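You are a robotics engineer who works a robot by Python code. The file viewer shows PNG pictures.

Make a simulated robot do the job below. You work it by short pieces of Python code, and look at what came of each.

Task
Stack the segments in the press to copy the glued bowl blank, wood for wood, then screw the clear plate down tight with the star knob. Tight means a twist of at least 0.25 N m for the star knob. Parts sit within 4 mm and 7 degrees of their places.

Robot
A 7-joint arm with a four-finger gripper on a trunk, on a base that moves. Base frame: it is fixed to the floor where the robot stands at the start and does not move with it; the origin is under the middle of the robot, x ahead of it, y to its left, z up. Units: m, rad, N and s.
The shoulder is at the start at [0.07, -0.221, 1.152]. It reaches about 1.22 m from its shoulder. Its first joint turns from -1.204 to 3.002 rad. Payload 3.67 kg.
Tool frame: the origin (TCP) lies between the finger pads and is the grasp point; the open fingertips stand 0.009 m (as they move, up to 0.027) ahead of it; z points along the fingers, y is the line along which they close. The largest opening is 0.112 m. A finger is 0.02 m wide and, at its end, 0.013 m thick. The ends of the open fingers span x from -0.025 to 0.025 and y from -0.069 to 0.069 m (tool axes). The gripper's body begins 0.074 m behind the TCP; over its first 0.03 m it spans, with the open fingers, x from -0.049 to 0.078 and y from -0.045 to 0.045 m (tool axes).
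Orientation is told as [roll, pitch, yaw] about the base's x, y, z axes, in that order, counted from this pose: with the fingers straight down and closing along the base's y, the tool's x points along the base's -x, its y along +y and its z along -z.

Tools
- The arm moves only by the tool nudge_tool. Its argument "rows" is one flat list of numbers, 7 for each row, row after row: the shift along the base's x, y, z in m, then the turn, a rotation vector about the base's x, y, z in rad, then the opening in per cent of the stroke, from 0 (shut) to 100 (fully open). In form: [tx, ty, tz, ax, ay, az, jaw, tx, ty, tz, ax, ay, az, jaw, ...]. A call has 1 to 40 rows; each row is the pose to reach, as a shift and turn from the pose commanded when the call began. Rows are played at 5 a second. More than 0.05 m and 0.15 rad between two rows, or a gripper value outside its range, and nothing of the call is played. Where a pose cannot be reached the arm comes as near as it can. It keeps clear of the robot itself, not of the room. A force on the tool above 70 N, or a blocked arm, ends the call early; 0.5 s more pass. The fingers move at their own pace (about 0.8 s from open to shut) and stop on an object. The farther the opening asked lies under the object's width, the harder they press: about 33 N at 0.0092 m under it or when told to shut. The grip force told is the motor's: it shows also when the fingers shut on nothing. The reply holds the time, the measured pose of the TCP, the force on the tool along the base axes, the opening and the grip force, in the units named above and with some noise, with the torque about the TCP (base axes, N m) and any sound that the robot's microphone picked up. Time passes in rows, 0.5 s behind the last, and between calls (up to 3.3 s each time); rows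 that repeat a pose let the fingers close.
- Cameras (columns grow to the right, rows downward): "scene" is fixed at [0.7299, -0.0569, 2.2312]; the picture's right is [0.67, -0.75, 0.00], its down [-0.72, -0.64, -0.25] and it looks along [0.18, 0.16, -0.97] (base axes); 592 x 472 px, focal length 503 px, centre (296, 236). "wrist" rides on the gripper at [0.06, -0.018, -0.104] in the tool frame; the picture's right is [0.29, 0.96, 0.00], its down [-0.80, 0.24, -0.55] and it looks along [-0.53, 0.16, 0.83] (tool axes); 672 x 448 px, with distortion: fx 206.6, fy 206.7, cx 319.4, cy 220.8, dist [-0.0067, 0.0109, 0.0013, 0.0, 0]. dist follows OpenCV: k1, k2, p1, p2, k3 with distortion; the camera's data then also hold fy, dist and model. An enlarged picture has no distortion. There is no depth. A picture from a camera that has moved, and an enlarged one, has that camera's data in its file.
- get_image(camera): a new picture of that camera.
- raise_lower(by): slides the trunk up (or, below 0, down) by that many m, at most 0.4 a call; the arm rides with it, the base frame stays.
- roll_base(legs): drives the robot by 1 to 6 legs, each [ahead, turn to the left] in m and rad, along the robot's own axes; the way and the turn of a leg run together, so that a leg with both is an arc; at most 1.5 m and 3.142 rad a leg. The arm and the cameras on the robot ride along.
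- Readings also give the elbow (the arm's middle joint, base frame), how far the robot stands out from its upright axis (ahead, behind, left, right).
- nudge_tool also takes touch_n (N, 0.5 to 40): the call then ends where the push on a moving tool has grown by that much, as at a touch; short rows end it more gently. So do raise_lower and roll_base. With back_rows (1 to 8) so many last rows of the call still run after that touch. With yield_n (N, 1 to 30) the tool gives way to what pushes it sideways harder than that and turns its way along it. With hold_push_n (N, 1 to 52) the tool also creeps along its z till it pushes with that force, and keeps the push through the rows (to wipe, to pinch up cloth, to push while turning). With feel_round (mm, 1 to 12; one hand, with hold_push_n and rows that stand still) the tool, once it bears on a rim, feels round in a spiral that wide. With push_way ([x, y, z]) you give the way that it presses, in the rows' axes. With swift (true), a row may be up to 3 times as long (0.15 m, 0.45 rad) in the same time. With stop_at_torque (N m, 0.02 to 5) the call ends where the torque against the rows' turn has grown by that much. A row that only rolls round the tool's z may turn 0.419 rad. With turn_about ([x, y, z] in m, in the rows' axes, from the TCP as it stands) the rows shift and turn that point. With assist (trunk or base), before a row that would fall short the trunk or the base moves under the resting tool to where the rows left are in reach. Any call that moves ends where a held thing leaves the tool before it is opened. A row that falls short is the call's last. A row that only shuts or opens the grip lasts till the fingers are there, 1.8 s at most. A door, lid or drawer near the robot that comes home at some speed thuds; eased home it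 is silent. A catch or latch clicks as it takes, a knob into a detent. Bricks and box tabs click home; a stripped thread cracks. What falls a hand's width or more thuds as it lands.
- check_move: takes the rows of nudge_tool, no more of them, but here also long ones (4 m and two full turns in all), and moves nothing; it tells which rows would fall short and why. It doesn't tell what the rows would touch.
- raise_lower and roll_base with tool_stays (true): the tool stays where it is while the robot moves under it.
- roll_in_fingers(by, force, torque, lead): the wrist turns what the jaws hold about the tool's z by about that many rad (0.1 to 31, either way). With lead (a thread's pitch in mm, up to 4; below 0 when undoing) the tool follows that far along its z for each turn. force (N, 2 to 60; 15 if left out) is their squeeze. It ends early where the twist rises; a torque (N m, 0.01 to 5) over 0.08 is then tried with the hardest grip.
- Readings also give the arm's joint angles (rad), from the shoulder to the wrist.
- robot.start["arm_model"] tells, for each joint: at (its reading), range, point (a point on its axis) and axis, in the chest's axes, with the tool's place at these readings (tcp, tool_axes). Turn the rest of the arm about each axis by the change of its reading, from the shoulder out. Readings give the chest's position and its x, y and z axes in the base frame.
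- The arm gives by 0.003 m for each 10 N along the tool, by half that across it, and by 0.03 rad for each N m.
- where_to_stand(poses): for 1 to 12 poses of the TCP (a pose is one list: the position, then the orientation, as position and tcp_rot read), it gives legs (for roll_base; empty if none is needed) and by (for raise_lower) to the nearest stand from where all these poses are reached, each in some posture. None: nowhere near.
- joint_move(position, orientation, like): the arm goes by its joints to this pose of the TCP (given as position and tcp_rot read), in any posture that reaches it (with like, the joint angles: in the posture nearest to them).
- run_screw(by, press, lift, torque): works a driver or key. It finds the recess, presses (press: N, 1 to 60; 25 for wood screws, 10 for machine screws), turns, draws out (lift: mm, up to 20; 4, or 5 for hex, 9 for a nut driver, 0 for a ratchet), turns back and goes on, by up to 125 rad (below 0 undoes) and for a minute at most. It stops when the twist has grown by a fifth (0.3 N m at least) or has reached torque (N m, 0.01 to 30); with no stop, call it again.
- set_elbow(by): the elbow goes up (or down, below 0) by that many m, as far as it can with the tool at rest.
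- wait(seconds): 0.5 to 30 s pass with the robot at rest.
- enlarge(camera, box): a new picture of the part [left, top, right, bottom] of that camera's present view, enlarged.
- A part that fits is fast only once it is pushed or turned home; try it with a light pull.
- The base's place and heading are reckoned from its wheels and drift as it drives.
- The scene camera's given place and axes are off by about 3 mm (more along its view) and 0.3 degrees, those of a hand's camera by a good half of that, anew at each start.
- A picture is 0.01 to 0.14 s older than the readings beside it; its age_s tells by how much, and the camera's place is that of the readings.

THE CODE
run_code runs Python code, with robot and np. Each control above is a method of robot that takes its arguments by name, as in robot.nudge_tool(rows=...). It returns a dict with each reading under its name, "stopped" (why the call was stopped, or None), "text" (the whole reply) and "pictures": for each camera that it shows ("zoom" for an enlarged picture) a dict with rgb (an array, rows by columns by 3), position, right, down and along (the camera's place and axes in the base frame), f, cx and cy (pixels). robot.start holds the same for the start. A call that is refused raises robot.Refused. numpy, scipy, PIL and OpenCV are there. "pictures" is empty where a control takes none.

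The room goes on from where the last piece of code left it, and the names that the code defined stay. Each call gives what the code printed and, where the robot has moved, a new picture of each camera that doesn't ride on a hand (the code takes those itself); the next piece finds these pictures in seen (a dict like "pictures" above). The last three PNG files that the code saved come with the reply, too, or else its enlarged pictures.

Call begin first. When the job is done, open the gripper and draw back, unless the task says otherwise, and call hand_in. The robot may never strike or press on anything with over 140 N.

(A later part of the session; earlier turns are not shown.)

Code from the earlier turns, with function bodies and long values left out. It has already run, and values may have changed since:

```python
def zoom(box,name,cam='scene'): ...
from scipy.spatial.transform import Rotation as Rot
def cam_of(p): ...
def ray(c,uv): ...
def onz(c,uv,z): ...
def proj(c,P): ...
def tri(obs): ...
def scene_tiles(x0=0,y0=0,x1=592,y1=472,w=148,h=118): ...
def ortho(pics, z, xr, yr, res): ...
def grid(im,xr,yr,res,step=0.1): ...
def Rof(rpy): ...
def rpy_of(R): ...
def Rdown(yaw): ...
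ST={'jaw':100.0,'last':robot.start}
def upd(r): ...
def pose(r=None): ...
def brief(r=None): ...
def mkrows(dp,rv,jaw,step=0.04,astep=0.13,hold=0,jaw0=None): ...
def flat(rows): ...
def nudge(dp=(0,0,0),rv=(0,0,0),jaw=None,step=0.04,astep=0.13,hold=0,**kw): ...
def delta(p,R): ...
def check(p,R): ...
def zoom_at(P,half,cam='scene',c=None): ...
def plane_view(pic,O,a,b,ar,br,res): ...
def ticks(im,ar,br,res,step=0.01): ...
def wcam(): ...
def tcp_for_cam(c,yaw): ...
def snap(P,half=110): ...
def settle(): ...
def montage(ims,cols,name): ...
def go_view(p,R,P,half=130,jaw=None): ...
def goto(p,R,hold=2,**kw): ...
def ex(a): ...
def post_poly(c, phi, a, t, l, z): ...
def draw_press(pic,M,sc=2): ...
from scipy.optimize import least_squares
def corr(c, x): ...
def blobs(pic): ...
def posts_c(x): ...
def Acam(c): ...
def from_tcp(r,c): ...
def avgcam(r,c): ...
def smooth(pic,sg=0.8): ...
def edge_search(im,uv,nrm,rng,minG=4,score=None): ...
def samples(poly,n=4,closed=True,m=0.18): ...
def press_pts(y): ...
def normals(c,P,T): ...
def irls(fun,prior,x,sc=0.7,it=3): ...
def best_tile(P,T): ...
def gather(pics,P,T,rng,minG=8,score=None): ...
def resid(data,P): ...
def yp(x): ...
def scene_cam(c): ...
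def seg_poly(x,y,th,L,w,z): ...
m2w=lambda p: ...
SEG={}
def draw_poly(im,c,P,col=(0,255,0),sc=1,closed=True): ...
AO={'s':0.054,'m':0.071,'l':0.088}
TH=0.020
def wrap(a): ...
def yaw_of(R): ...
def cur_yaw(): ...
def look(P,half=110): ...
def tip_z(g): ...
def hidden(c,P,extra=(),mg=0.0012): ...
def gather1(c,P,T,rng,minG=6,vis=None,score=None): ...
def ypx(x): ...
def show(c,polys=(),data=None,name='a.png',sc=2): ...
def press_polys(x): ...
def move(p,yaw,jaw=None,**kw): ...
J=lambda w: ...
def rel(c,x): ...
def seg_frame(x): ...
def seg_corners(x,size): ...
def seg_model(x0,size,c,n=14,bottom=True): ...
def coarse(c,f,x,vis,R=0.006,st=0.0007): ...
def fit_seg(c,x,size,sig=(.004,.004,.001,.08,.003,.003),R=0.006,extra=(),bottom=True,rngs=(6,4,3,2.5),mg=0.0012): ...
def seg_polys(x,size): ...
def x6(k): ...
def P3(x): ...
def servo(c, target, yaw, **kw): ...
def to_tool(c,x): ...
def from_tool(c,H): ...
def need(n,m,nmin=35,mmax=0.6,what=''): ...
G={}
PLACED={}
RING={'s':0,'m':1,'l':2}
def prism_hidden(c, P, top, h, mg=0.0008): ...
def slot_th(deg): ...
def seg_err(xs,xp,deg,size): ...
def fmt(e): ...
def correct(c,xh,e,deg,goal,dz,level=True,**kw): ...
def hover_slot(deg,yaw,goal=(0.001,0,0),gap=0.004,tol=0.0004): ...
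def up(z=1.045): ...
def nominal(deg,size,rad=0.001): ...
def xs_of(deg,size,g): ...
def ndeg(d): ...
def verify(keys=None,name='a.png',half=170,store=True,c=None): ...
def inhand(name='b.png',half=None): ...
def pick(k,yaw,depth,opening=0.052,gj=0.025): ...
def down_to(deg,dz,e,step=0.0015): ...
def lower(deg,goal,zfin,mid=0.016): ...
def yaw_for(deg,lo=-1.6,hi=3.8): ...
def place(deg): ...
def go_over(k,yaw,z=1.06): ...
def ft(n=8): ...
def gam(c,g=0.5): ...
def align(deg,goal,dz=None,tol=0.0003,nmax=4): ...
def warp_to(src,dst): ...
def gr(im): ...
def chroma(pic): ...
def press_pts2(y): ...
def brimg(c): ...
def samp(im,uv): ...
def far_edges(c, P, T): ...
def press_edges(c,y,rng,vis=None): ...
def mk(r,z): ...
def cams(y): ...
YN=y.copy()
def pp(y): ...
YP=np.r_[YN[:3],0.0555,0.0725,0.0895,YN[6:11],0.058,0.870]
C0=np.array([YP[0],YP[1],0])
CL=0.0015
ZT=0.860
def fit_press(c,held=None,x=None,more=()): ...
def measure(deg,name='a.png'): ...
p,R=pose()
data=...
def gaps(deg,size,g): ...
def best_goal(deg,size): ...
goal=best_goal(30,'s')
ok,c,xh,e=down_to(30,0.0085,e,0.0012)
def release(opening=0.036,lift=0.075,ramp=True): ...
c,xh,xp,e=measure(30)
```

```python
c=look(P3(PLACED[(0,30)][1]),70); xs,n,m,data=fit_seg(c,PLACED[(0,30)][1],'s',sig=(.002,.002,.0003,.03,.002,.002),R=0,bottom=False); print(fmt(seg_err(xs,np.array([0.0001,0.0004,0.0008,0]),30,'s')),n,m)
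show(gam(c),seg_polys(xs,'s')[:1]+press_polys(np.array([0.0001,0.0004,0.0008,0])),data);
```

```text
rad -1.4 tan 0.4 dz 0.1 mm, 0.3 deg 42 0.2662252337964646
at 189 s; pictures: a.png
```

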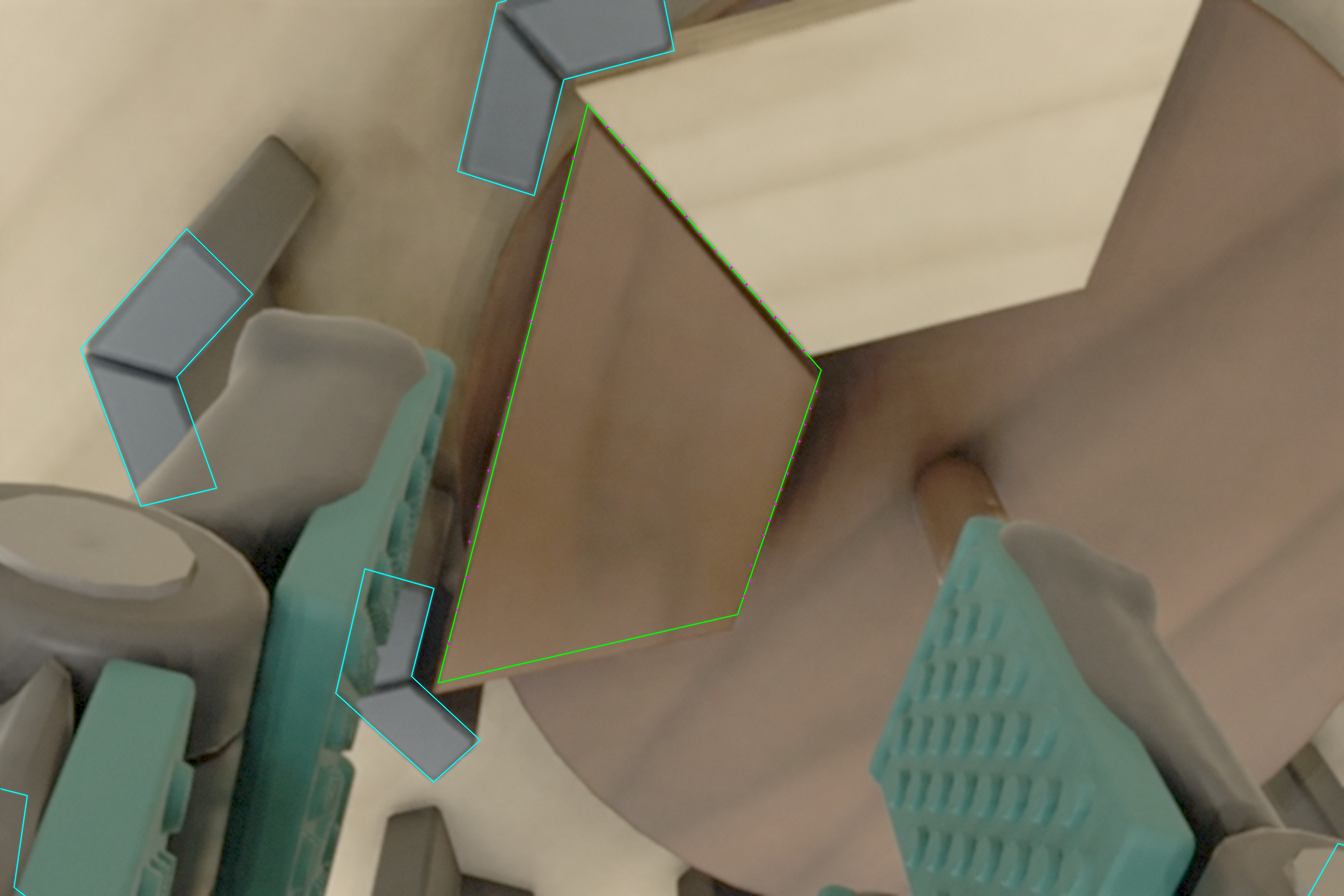

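```python
ST['beta']=0.0
def Rt(yaw,beta=None):
    b=ST['beta'] if beta is None else beta
    return Rdown(yaw)@Rot.from_rotvec([0,b,0]).as_matrix()
def move(p,yaw,jaw=None,**kw):
    p0,Rc=pose(); y0=cur_yaw(); dy=yaw-y0
    tilt=Rot.from_matrix(Rt(y0)@Rc.T)
    dp=np.array(p,float)-p0
    step=kw.pop('step',0.04); astep=kw.pop('astep',0.13); hold=kw.pop('hold',2); chk=kw.pop('chk',True)
    n=int(max(1,np.ceil(np.linalg.norm(dp)/step),np.ceil(np.hypot(dy,tilt.magnitude())/astep)))
    if abs(dy)>2.9 or n+hold>40:
        move(p0+dp/2,y0+dy/2,jaw,step=step,astep=astep,hold=2,chk=chk,**kw); return move(p,yaw,jaw,step=step,astep=astep,hold=hold,chk=chk,**kw)
    if jaw is not None: ST['jaw']=jaw
    rows=[list(dp*i/n)+list((Rot.from_rotvec([0,0,dy*i/n])*Rot.from_rotvec(tilt.as_rotvec()*i/n)).as_rotvec())+[ST['jaw']] for i in range(1,n+1)]
    rows+=[rows[-1]]*hold
    if chk:
        t=robot.check_move(rows=flat(rows))['text']
        if 'every row' not in t: raise RuntimeError(t)
    r=upd(robot.nudge_tool(rows=flat(rows),**kw)); ST['yaw']=y0+dy; cur_yaw()
    if r['stopped'] and 'touch_n' not in kw: raise RuntimeError(r['text'])
    return r
def servo(c,target,yaw,gain=1.0,**kw):
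    dp=np.array(target)-c['tp']; dp[:2]*=gain; rv=Rot.from_matrix(Rt(yaw)@c['tR'].T).as_rotvec()
    r=nudge(dp,rv,hold=kw.pop('hold',2),**kw); cur_yaw(); return r
BETA=np.radians(18); HT=np.array([-0.0146,-0.0005,0.0231])
PLACED[(0,30)]=('ws2',xs_of(30,'s',(-0.0014,0.0015,0.0)))
yaw=slot_th(30)+np.pi/2
ST['beta']=BETA
xg=xs_of(30,'s',(0.0,0.0010,0.0)); tgt=P3(xg)-Rt(yaw)@HT
up(1.02); move([tgt[0],tgt[1],1.02],yaw,jaw=J(0.035)); brief()
r=move(tgt+[0,0,0.02],yaw,touch_n=5,step=0.008); brief()
def press_look(half=200):
    p,R=pose(); c=look((C0+[0,0,0.89])*0.5+0.5*(p+R@HT)+R@[0.025,0,0],half); xp,n,m,data=fit_press(c); print('press',(xp*1000).round(1),n,round(m,2)); return c,xp,data
c,xp,data=press_look(); print(c['tp']-tgt-np.r_[xp[:2],xp[3]])
show(c,press_polys(xp)+seg_polys(PLACED[(0,30)][1]+np.r_[xp[:2],xp[3],0,0,0],'s')[:1],data);
```

```text
t 190.5 p [0.9546, -0.0231, 1.0215] rot [0.001, 0.318, 2.34] F [0.2, 0.0, -0.1] T [0.0, 0.04, 0.03] w 0.0356 g 0.1 q [0.56, 1.9, 2.08, 2.48, -2.05, -1.25, -0.88] stop None
t 194.5 p [0.9554, -0.0252, 0.9339] rot [0.003, 0.318, 2.35] F [0.6, -0.3, 0.1] T [-0.03, 0.0, -0.01] w 0.0356 g 0.1 q [0.5, 1.79, 1.97, 2.41, -2.23, -1.21, -0.8] stop None
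press [ 0.5 -0.5  1.  -0.5] 90 0.2
[-0.0005 -0.0009  0.0181]
at 195 s; pictures: scene, a.png
```

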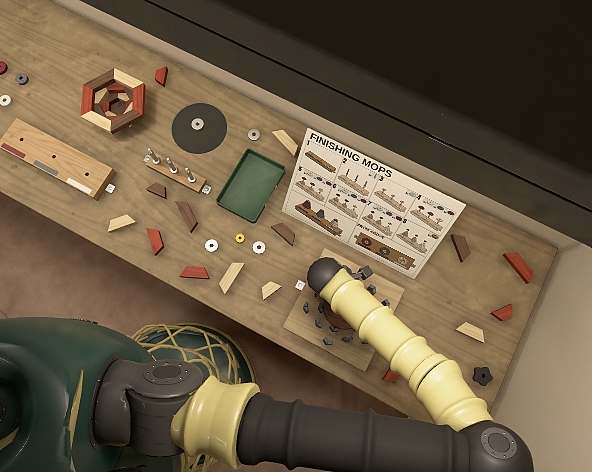

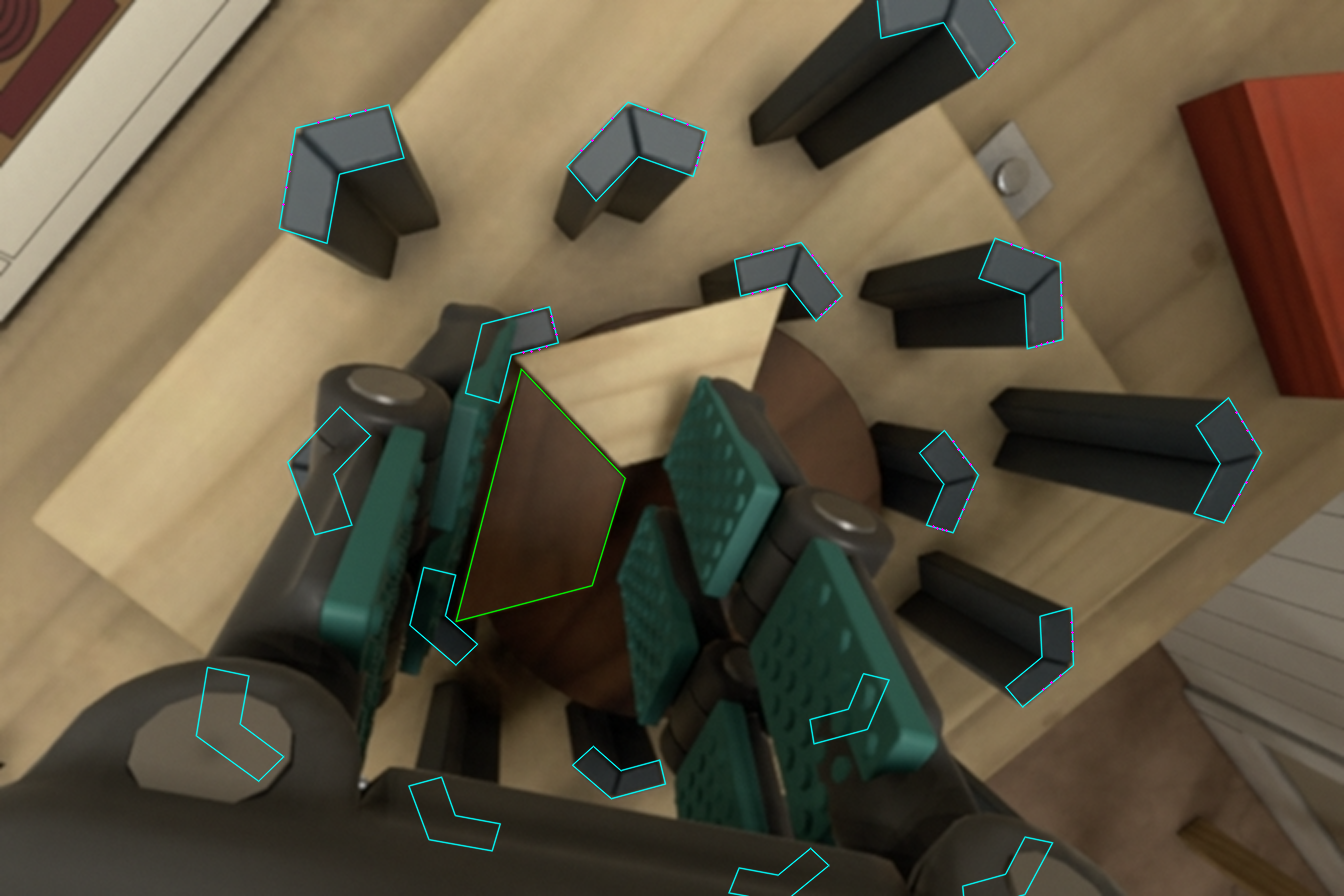

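```python
T_=lambda xp:tgt+np.r_[xp[:2],xp[3]]
r=servo(c,T_(xp)+[0,0,0.010],yaw,gain=0.8,step=0.003,touch_n=5); c,xp,data=press_look(); print(r['stopped'],c['tp']-T_(xp))
r=servo(c,T_(xp)+[0,0,0.0005],yaw,gain=0.5,step=0.0015,touch_n=4); c,xp,data=press_look(); print(r['stopped'],c['tp']-T_(xp)); brief()
show(gam(c,0.7),press_polys(xp)+seg_polys(PLACED[(0,30)][1]+np.r_[xp[:2],xp[3],0,0,0],'s')[:1],data);
```

```text
press [-0.4 -0.2  0.9  0.1] 89 0.18
None [0.0003 0.0001 0.0093]
press [ 0.3 -0.4  0.9  0.7] 92 0.21
stopped in row 6: the force on the tool changed by as much as was asked; the commanded pose now lies on the row's line, as far along as the tool got [0.0008 0.0005 0.0047]
t 197.4 p [0.9554, -0.0235, 0.9215] rot [-0.004, 0.313, 2.339] F [0.6, 0.7, -0.5] T [-0.05, 0.06, -0.02] w 0.0356 g 0.1 q [0.5, 1.77, 1.95, 2.4, -2.26, -1.2, -0.78] stop stopped in row 6: the force on the tool changed by as much as was asked; the commanded pose now lies on the row's line, as far along as the tool got
at 197 s; pictures: scene, a.png
```

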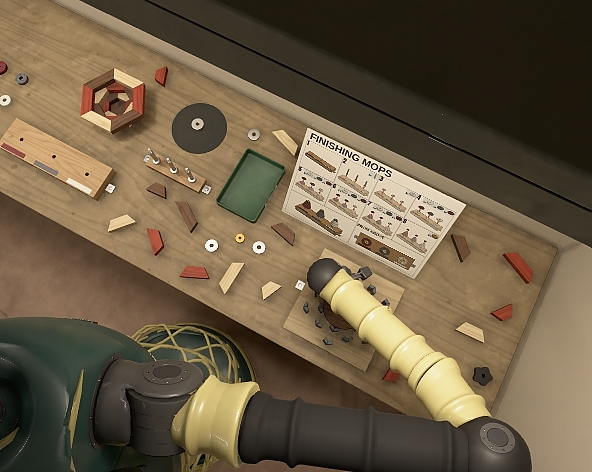

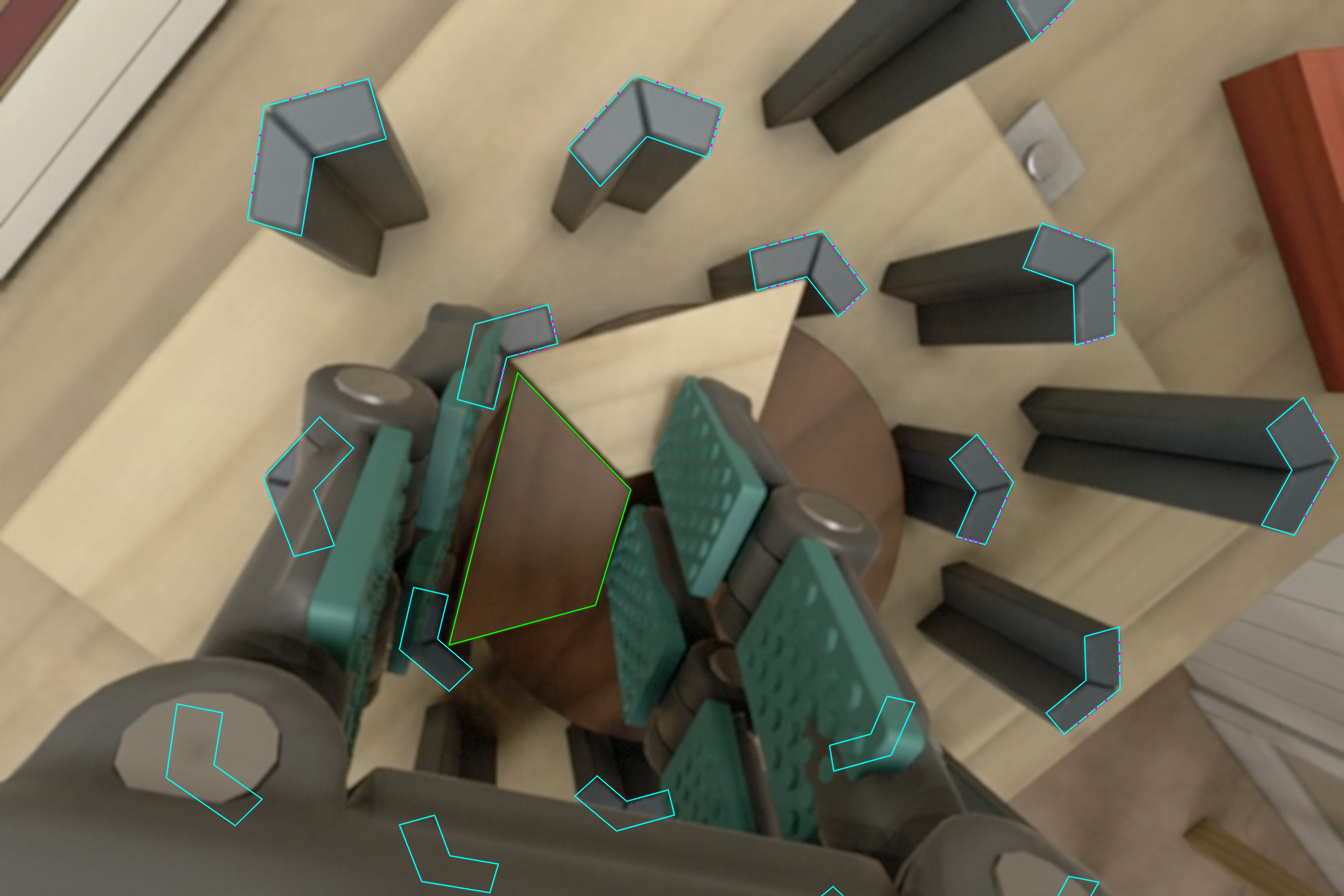

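```python
r=nudge(ex(slot_th(30))*0.0004,jaw=J(0.032),hold=3); brief()
c,xp,data=press_look(); print(c['tp']-T_(xp))
r=nudge([0,0,-0.0042],step=0.001,touch_n=4,hold=2); brief()
c,xp,data=press_look(); print(c['tp']-T_(xp))
r=nudge(jaw=J(0.025),hold=3); brief(); print(r['mean force'])
c=look(pose()[0]+pose()[1]@HT,100); 
xs=xs_of(30,'s',(0.001,0.001,0))+np.r_[xp[:2],xp[3],0,0,0]
xs,n,m,data=fit_seg(c,xs,'s',sig=(.002,.002,.0003,.03,.002,.002),R=0,bottom=False); print(fmt(seg_err(xs,xp,30,'s')),n,m,to_tool(c,xs)[0])
show(gam(c),seg_polys(xs,'s')[:1]+press_polys(xp),data);
```

```text
t 198.3 p [0.9556, -0.0224, 0.9214] rot [-0.004, 0.313, 2.339] F [-0.5, -0.6, -0.1] T [-0.02, -0.01, 0.01] w 0.0323 g 0.1 q [0.5, 1.77, 1.95, 2.4, -2.26, -1.2, -0.78] stop None
press [0.6 0.4 0.8 0.8] 88 0.18
[0.0003 0.0002 0.0043]
t 199.9 p [0.956, -0.0231, 0.9177] rot [-0.004, 0.313, 2.339] F [0.4, 0.6, 0.6] T [-0.01, -0.03, 0.0] w 0.0323 g 0.3 q [0.5, 1.76, 1.95, 2.39, -2.26, -1.2, -0.78] stop None
press [0.5 0.4 1.2 0.6] 82 0.25
[ 0.0008 -0.0001  0.0005]
t 201.1 p [0.9564, -0.0234, 0.9178] rot [-0.005, 0.312, 2.346] F [-0.3, -0.6, -0.5] T [-0.01, 0.0, 0.01] w 0.03 g 15.9 q [0.5, 1.76, 1.95, 2.39, -2.26, -1.19, -0.78] stop None
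[0.04, 0.04, 0.02]
rad -0.0 tan 0.9 dz 0.0 mm, 0.8 deg 16 0.11255202337079631 [-0.0157  0.0002  0.0234]
at 201 s; pictures: scene, a.png
```

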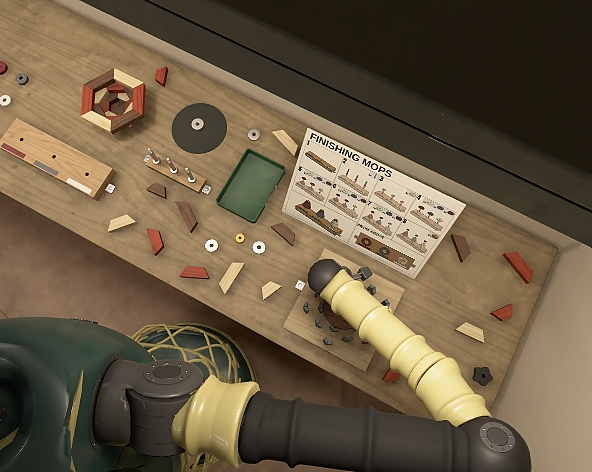

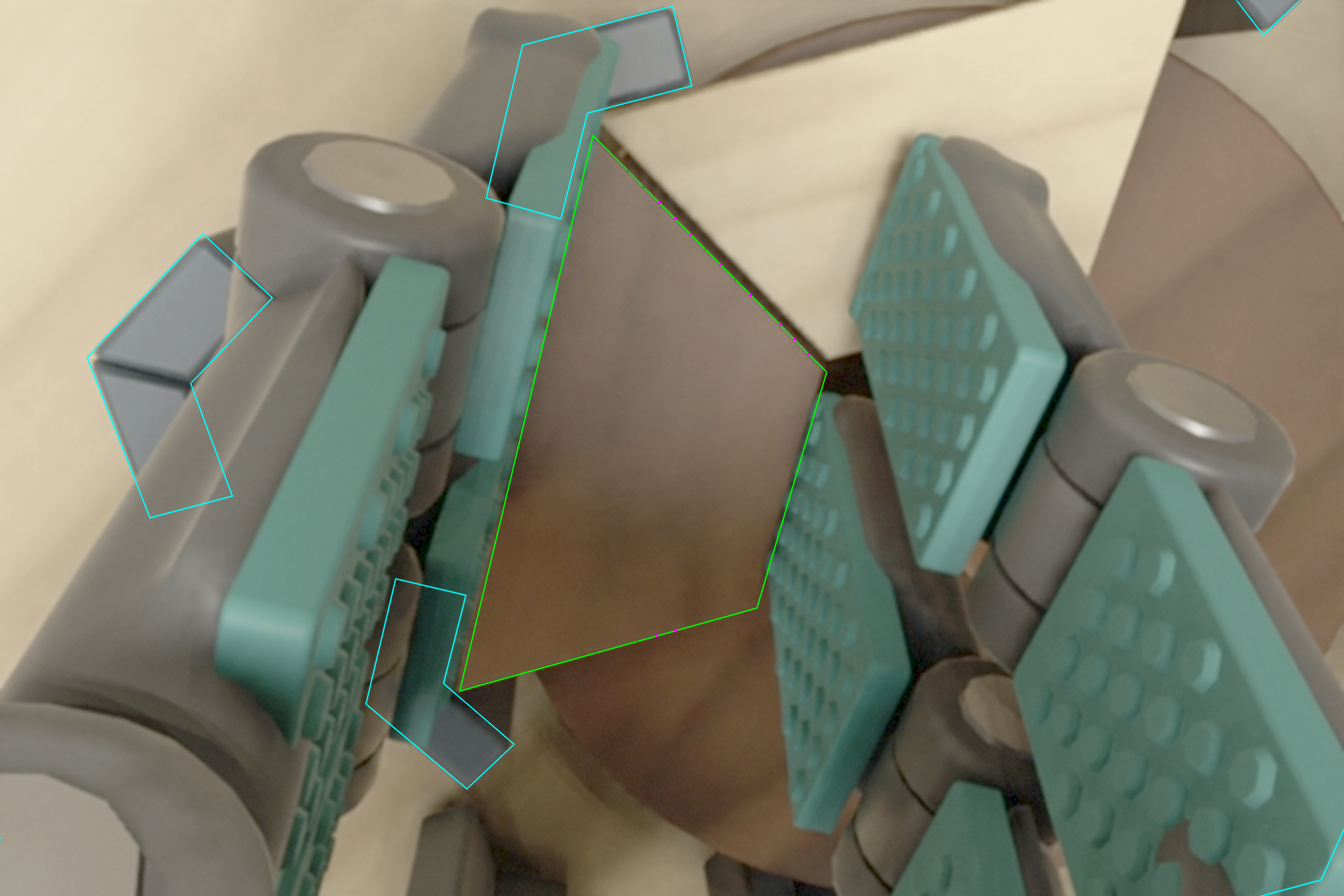

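```python
th=slot_th(30)
r=nudge(ex(th)*0.001-ex(th+np.pi/2)*0.0007,hold=3); print(r['mean force'])
for i in range(3):
    c,xp,data=press_look(); d=c['tp']+c['tR']@HT-P3(xs_of(30,'s',(0,0,0)))-np.r_[xp[:2],xp[3]]; print(d@ex(th),d@ex(th+np.pi/2),d[2])
    if np.array(r['mean force'])@ex(th)<-1.5: break
    r=nudge(ex(th)*0.0005,hold=3); print(r['mean force'])
def release(opening=0.0335,lift=0.075):
    r=nudge(jaw=J(opening),hold=2); print('released',r['gripper_width'],r['mean force'] if 'mean force' in r else '')
    r=nudge([0,0,0.012],step=0.002,hold=0)
    r=nudge([0,0,lift-0.012],step=0.015,hold=3); brief()
release()
def verify(keys=None,name='a.png',half=150,store=True,c=None):
    c=c or look(C0+[0,0,0.89],half); xp,n,m,data=fit_press(c); polys=press_polys(xp); D=[]
    print('press',(xp*1000).round(1),n,round(m,2)); E={}
    for key in (keys or list(PLACED)):
        nm,x0=PLACED[key]; x=x0.copy(); x[:2]+=xp[:2]; x[2]+=xp[3]; size=nm[1]
        f=seg_model(x,size,c,bottom=False); use=np.ones(56,bool)
        nb=[(key[0],ndeg(key[1]+60*s)) in PLACED for s in(1,-1)]
        if nb[0] and not nb[1]: use[14:28]=False
        if nb[1] and not nb[0]: use[42:56]=False
        for k2,(n2,x2) in PLACED.items():
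            if k2[0]>key[0]: use&=~prism_hidden(c,f(x)[0],seg_corners(x2,n2[1])[0],TH+0.001,0.0015)
        sc=max(1,c['f']/500); xq=x.copy()
        for rng in(4,3,2,2):
            P,T=f(x); data=gather1(c,P,T,rng*sc,2.5,use&~hidden(c,P))
            x,rr=irls(lambda x:resid(data,f(x)[0])/sc,lambda x:(x-xq)/np.array((.0015,.0015,.0002,.03,.002,.002)),x,it=2)
        n=len(rr); m=np.median(np.abs(rr)) if n else 9; cnt=[int(data[0][1][14*i:14*i+14].sum()) for i in range(4)]
        e=seg_err(x,xp,key[1],size); print(' ',key,nm,fmt(e),cnt,round(m,2)); polys+=seg_polys(x,size)[:1]; D+=data; E[key]=e
        if store and n>=28 and m<0.6 and cnt[1]+cnt[3]>=7: PLACED[key]=(nm,xs_of(key[1],size,(e[0],e[1],e[3])))
    show(gam(c,0.7),polys,D,name); return c,E
PLACED[(0,30)]=('ws2',xs_of(30,'s',(0.0012,0.0003,0)))
verify();
```

```text
[-0.36, -0.75, 0.15]
press [ 0.4 -0.1  1.7  0.4] 82 0.17
0.001427750120488918 0.0001442443901670608 0.0003815888273082576
[0.05, -1.15, 0.15]
press [ 0.4 -0.2  1.6  0.4] 82 0.16
0.0014500582487314985 0.00015704943859787629 0.0003758262469803234
[-2.1, -1.22, -0.06]
press [ 0.9 -0.   0.2  0.5] 82 0.15
0.0015515311978339821 -0.00013675471063025562 0.0005854840814828944
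released 0.0331 [-0.47, -0.41, 0.05]
t 207.9 p [0.9574, -0.0224, 0.9927] rot [-0.001, 0.31, 2.343] F [-0.4, -0.5, -0.6] T [0.0, 0.0, -0.03] w 0.0331 g 0.0 q [0.56, 1.87, 2.04, 2.45, -2.1, -1.24, -0.86] stop None
press [ 0.4 -0.3  0.1  0.9] 77 0.13
  (0, -30) ms2 rad 1.0 tan -0.6 dz 0.0 mm, 0.2 deg [14, 0, 10, 6] 0.09
  (0, 30) ws2 rad 1.6 tan 0.9 dz 0.0 mm, 0.1 deg [0, 14, 14, 0] 0.12
at 208 s; pictures: scene, a.png
```

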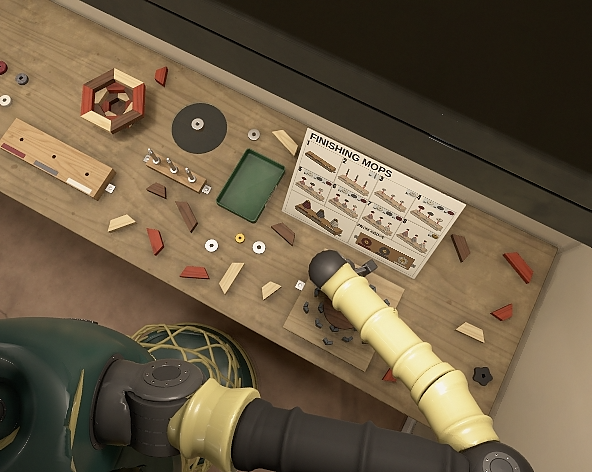

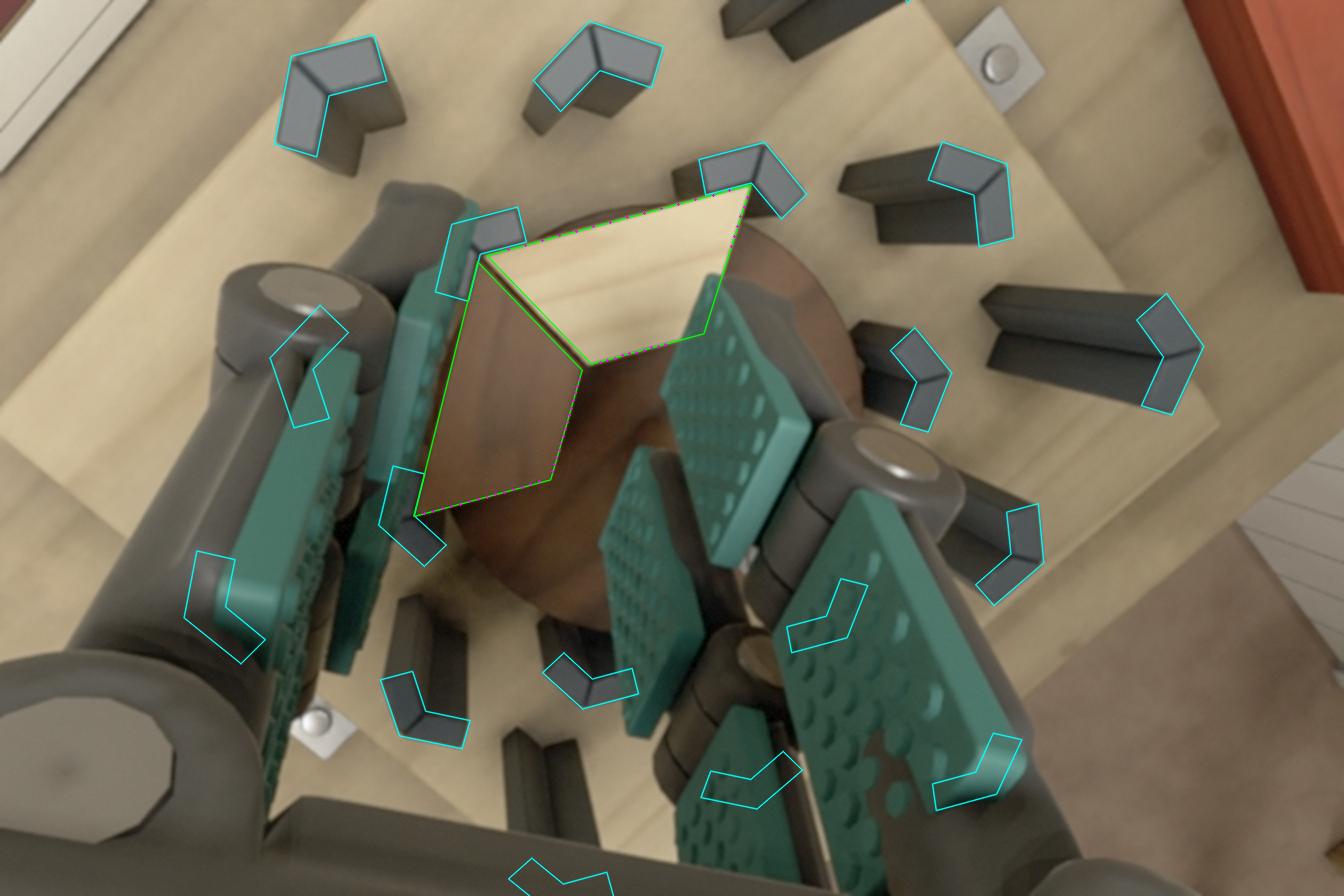

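```python
HL=np.array([0.0,-0.0003,0.016]); HT=np.array([-0.0146,-0.0003,0.0231])
def Hnom(size): return HL if size=='l' else HT
def go_over(k,yaw,z=1.06,jaw=None):
    xs=x6(k); ST['beta']=0.0 if k[1]=='l' else BETA
    t=P3(xs)-Rt(yaw)@Hnom(k[1]); move([t[0],t[1],z],yaw,jaw=jaw); print('over',k,'elbow',ST['last']['elbow'],'q',np.round(ST['last']['joint angles'],2))
SIGT=(.004,.004,.0002,.08,.001,.001)
def pick(k,yaw,opening=0.048,gj=0.025):
    size=k[1]; xs=x6(k); hf={'s':110,'m':135,'l':160}[size]; Hn=Hnom(size); ST['beta']=0.0 if size=='l' else BETA
    al=lambda xs:yaw+wrap(2*(xs[3]+np.pi/2-yaw))/2
    tg=lambda xs:P3(xs)-Rt(al(xs))@Hn
    def see(tag,R,nmin,half):
        c=look(P3(xs),half); x0=xs.copy(); x0[2]=ZT; x0[4:]=0
        x2,n,m,data=fit_seg(c,x0,size,sig=SIGT,R=R,mg=0.0006); print(tag,x2[:4],n,round(m,2),'off',((c['tp']-tg(x2))*1000).round(1))
        show(gam(c,0.7),seg_polys(x2,size),data); need(n,m,nmin,0.7,tag); return c,x2
    move(tg(xs)+[0,0,0.065],yaw,jaw=J(opening),step=0.03); brief(); print('elbow',ST['last']['elbow'])
    c,xs=see('hover',0.006,35,hf-20)
    servo(c,tg(xs)+[0,0,0.018],al(xs),step=0.015)
    c,xs=see('low',0.003,28,hf)
    r=servo(c,tg(xs),al(xs),gain=0.8,step=0.004,touch_n=6)
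    if r['stopped']: raise RuntimeError(r['text'])
    c,xs=see('down',0.002,22,hf)
    if np.abs(c['tp']-tg(xs)).max()>0.0008:
        servo(c,tg(xs),al(xs),gain=0.7); c,xs=see('down2',0.001,22,hf)
    H=to_tool(c,xs)
    r=nudge(jaw=J(gj),hold=2); brief()
    if r['grip_force']<4 or not 0.026<r['gripper_width']<0.033: raise RuntimeError('grip '+r['text'])
    # the jaws centre it along y and square it up
    side=np.sign(H[1][1,0]); upv=H[1][:,2].copy(); upv[1]=0; upv/=np.linalg.norm(upv); nv=np.array([0,side,0.])
    H=(np.array([H[0][0],Hn[1],H[0][2]]),np.c_[nv,np.cross(upv,nv),upv])
    G.update(k=k,size=size,H=H,H0=H,side=side); print('H0',(H[0]*1000).round(1))
    nudge([0,0,0.008],step=0.003,hold=0); r=nudge([0,0,0.04],step=0.012,hold=2)
    return inhand()
def inhand(name='b.png',half=None):
    size=G['size']; p,R=pose()
    c=look(p+R@G['H'][0],half or{'s':105,'m':135,'l':160}[size])
    x0=from_tool(c,G['H0'])
    xh,n,m,data=fit_seg(c,x0,size,sig=(.001,.001,.0002,.006,.002,.003),R=0,mg=0.0005,rngs=(4,3,2,2))
    H=to_tool(c,xh); print('hand',(H[0]*1000).round(1),'yaw',round(np.degrees(wrap(xh[3]-x0[3])),2),'tilt',np.degrees(xh[4:]-x0[4:]).round(2),n,round(m,2))
    show(gam(c,0.6),seg_polys(xh,size),data,name); need(n,m,12,0.9,'hand'); G['H']=H
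    return H
def correct(c,xh,e,deg,goal,dz,level=True,**kw):
    th=slot_th(deg)
    dC=ex(th)*(goal[0]-e[0])+ex(th+np.pi/2)*(goal[1]-e[1])
    dC=dC*(0.65 if np.linalg.norm(dC)<0.0012 else 0.9)+[0,0,dz]
    B=seg_frame(xh)[1]; t2=xh[3]-e[3]+goal[2]
    Rr=np.c_[ex(t2),ex(t2+np.pi/2),[0,0,1]]@B.T if level else Rot.from_rotvec([0,0,goal[2]-e[3]]).as_matrix()
    arm=P3(xh)-c['tp']; dp=dC-(Rr@arm-arm)
    r=nudge(dp,Rot.from_matrix(Rr).as_rotvec(),hold=2,**kw); cur_yaw(); return r
def hover_slot(deg,yaw,goal,gap=0.003,tol=0.0003,zc=1.045):
    size=G['size']; th=slot_th(deg)
    R=Rt(yaw); Bn=R@G['H'][1][:,0]; assert Bn@ex(th)>0.98,(Bn,ex(th))
    tgt=P3(xs_of(deg,size,goal))+[0,0,TH+gap]-R@G['H'][0]
    move([tgt[0],tgt[1],zc],yaw); print('elbow',ST['last']['elbow'])
    inhand('b.png')
    r=move(tgt+[0,0,0.012]+ex(th)*0.001,yaw,step=0.012,touch_n=7); brief()
    if r['stopped']: raise RuntimeError(r['text'])
    for i in range(7):
        c,xh,xp,e=measure(deg)
        if abs(e[0]-goal[0])<tol and abs(e[1]-goal[1])<tol and abs(e[3]-goal[2])<0.006 and abs(e[2]-TH-gap)<0.002: break
        r=correct(c,xh,e,deg,goal,TH+gap-e[2],level=(i<2),step=0.005)
    return e
def lower(deg,goal,mid=0.015):
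    c,xh,xp,e=measure(deg)
    ok,c,xh,e=down_to(deg,mid,e,0.0012)
    if not ok: raise RuntimeError('blocked on the way in')
    r=nudge([0,0,0.003-e[2]],step=0.002,touch_n=6,hold=2); c,xh,xp,e=measure(deg)
    if r['stopped']: raise RuntimeError('blocked lower down '+str(r['force']))
    if max(abs(e[0]-0.0012),abs(e[1]))>0.0004:
        r=correct(c,xh,e,deg,(0.0012,0,0),0,level=False); print(r['mean force']); c,xh,xp,e=measure(deg)
    r=nudge([0,0,-e[2]-0.002],step=0.0007,touch_n=3,hold=2); brief(); c,xh,xp,e=measure(deg)
    if abs(e[2])>0.002: raise RuntimeError('not down')
    return e
def place(deg,lo=-1.5):
    size=G['size']; goal=best_goal(deg,size)
    hover_slot(deg,yaw_for(deg,lo,lo+6.3)+goal[2],goal)
    return finish(deg,goal)
def finish(deg,goal):
    size=G['size']; e=lower(deg,goal)
    release(0.0335 if size=='s' else 0.035)
    PLACED[(RING[size],ndeg(deg))]=(G['k'],xs_of(deg,size,(e[0],e[1],e[3])))
    return verify([k for k in PLACED if k[0]==RING[size]],half=150 if size=='s' else 190)
up(1.04); yaw=SEG['rs2'][2]+np.pi/2
go_over('rs2',yaw); pick('rs2',yaw); up(1.06)
```

```text
over rs2 elbow [0.6993, -0.3895, 1.53] q [ 0.68  2.1   1.89  1.74 -1.52 -0.8  -2.29]
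t 214.4 p [1.2059, -0.372, 0.9549] rot [-0.007, 0.308, 2.729] F [0.2, 0.2, -0.5] T [-0.01, 0.0, -0.05] w 0.0484 g 0.2 q [0.64, 1.99, 1.79, 1.71, -1.62, -0.67, -2.18] stop None
elbow [0.7397, -0.3859, 1.4867]
hover [ 1.2049 -0.3749  0.8601  1.1624] 56 0.45 off [-4.7  5.9 68.9]
low [ 1.2052 -0.376   0.8601  1.1595] 56 0.43 off [ 0.7  0.5 18.5]
down [ 1.206  -0.3752  0.86    1.1561] 50 0.42 off [-0.5 -0.1 -0.9]
down2 [ 1.206  -0.3758  0.86    1.1586] 51 0.4 off [-0.1  0.2  1.8]
t 220.3 p [1.2109, -0.3773, 0.8885] rot [-0.002, 0.317, 2.727] F [-0.9, -0.2, -0.3] T [-0.05, 0.01, 0.01] w 0.0296 g 15.9 q [0.64, 1.9, 1.71, 1.64, -1.7, -0.6, -2.11] stop None
H0 [-15.1  -0.3  24.8]
hand [-15.1  -0.1  24.8] yaw 0.28 tilt [-0.  0.] 24 0.16
at 224 s; pictures: scene, a.png, b.png
```

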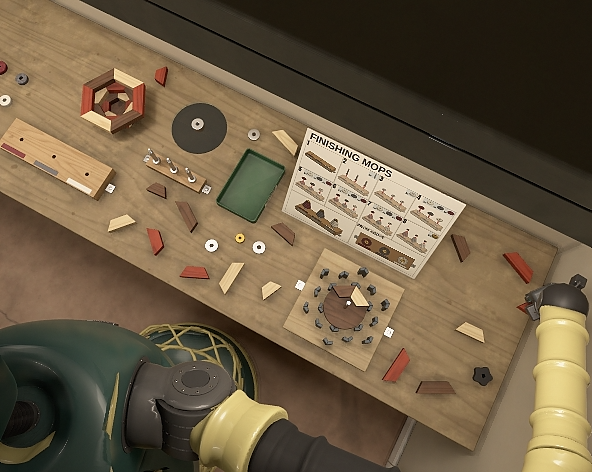

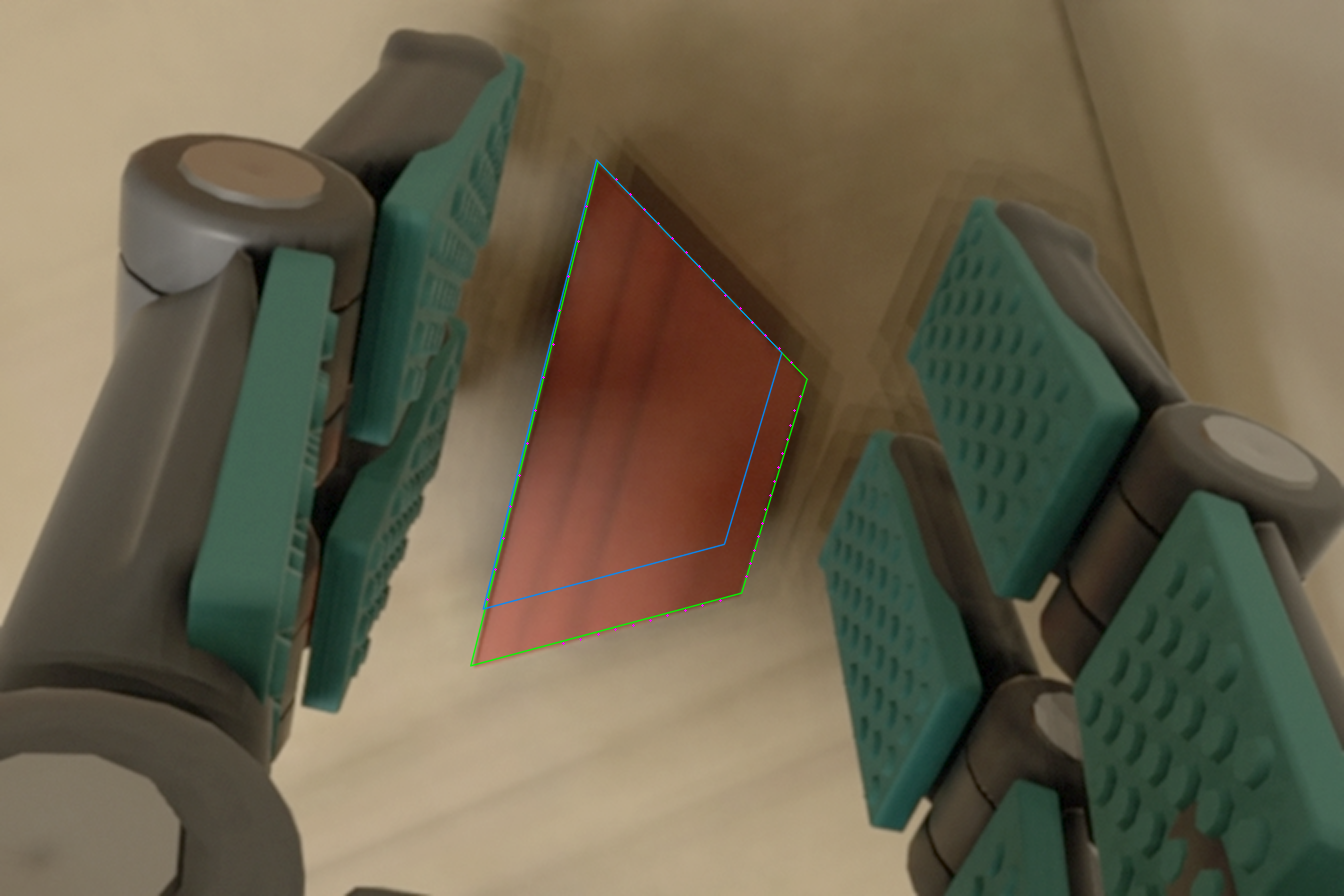

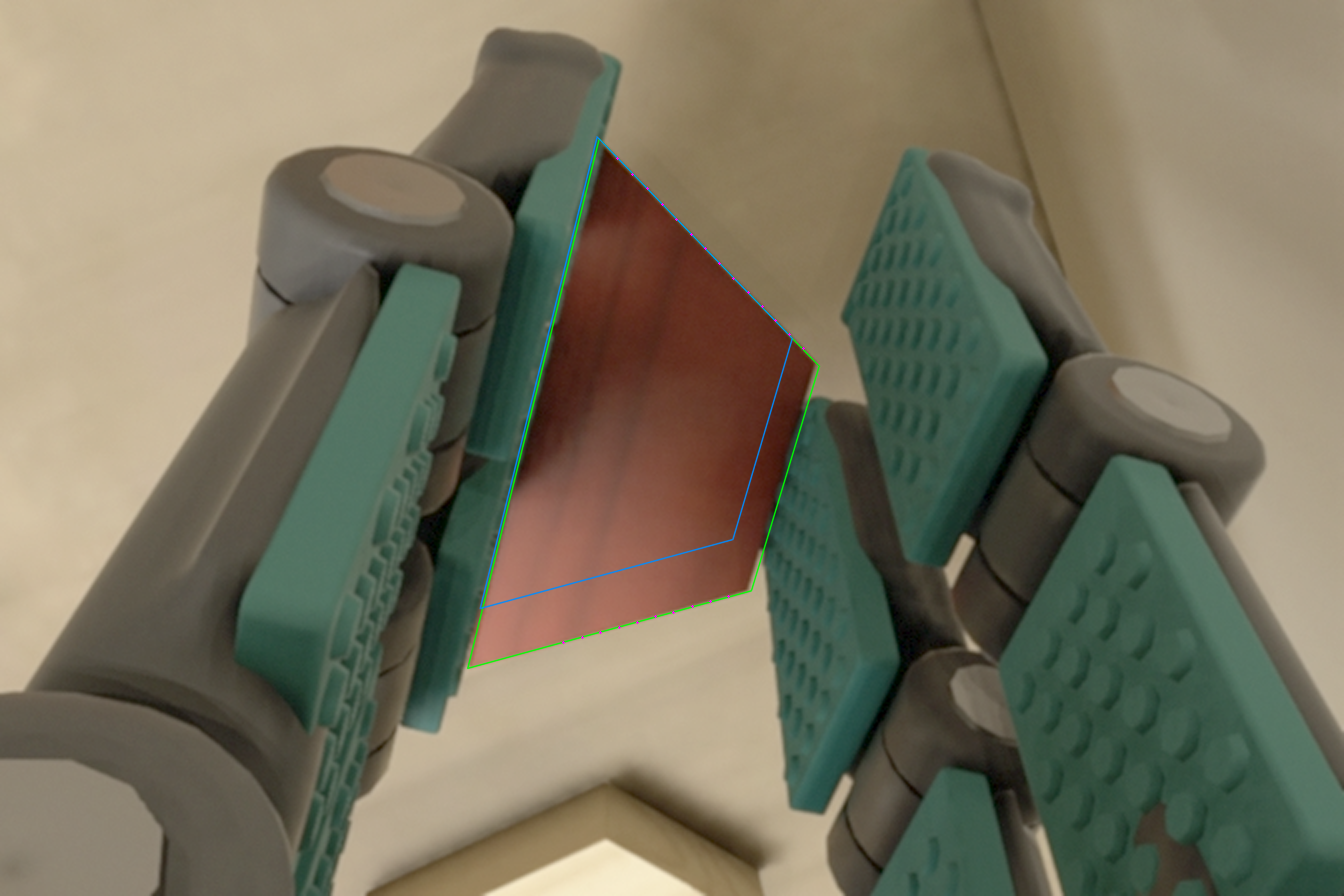

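```python
place(-90);
```

```text
goal [ 0.6 -0.2] 0.0 gaps [0.9 0.9 1.1 1.3 0.9 0.7 0.6 0.6]
elbow [0.7399, -0.3677, 1.5328]
hand [-15.4  -0.4  24.7] yaw 0.3 tilt [-0.  0.] 24 0.18
t 234.5 p [0.9254, -0.0877, 0.9539] rot [0.004, 0.311, 0.247] F [0.6, 0.1, -0.2] T [-0.01, 0.02, -0.03] w 0.0296 g 16.2 q [0.46, 1.93, 1.99, 2.21, -1.44, -1.08, 0.66] stop None
   rad 3.2 tan 0.6 dz 35.4 mm, 0.1 deg | tilt [0.2 0.3] press [-1.   0.4  0.6 -0.3] 91 0.13
   rad 0.5 tan -0.2 dz 22.9 mm, 0.0 deg | tilt [-0.  -0.1] press [-0.1 -0.   1.5  0.2] 86 0.15
   rad 0.5 tan -0.2 dz 22.9 mm, 0.0 deg | tilt [-0.  -0.1] press [-0.1 -0.   1.6  0.2] 86 0.17
   rad 0.2 tan -0.1 dz 14.7 mm, 0.0 deg | tilt [ 0.  -0.2] press [-0.3  0.2  1.2  1.1] 84 0.17
   rad 0.8 tan -0.1 dz 2.8 mm, -0.0 deg | tilt [-0.  -0.2] press [-0.9  0.3  1.   0.8] 82 0.19
t 241.2 p [0.9243, -0.0858, 0.9191] rot [0.0, 0.321, 0.246] F [0.2, -0.1, -1.0] T [0.02, 0.01, 0.02] w 0.0296 g 15.9 q [0.45, 1.87, 1.96, 2.18, -1.49, -1.07, 0.69] stop stopped in row 6: the force on the tool changed by as much as was asked; the commanded pose now lies on the row's line, as far along as the tool got
   rad 0.5 tan -0.1 dz 0.8 mm, -0.0 deg | tilt [-0.  -0.2] press [-1.6 -0.1  1.   0.8] 82 0.24
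released 0.0331 [-0.14, -0.49, -0.2]
t 245.4 p [0.9245, -0.0856, 0.9944] rot [0.0, 0.321, 0.248] F [0.8, 0.1, 0.2] T [0.02, -0.01, -0.01] w 0.0331 g 0.1 q [0.51, 1.98, 2.02, 2.24, -1.39, -1.15, 0.65] stop None
press [-0.5  0.   1.3  0.9] 71 0.11
  (0, -30) ms2 rad 1.2 tan -0.2 dz -0.0 mm, 0.3 deg [8, 0, 10, 13] 0.05
  (0, 30) ws2 rad 1.6 tan 0.8 dz 0.0 mm, 0.1 deg [0, 0, 0, 0] 9
  (0, -90) rs2 rad 1.7 tan -0.5 dz -0.0 mm, 0.4 deg [0, 0, 14, 13] 0.13
at 245 s; pictures: scene, b.png, a.png
```

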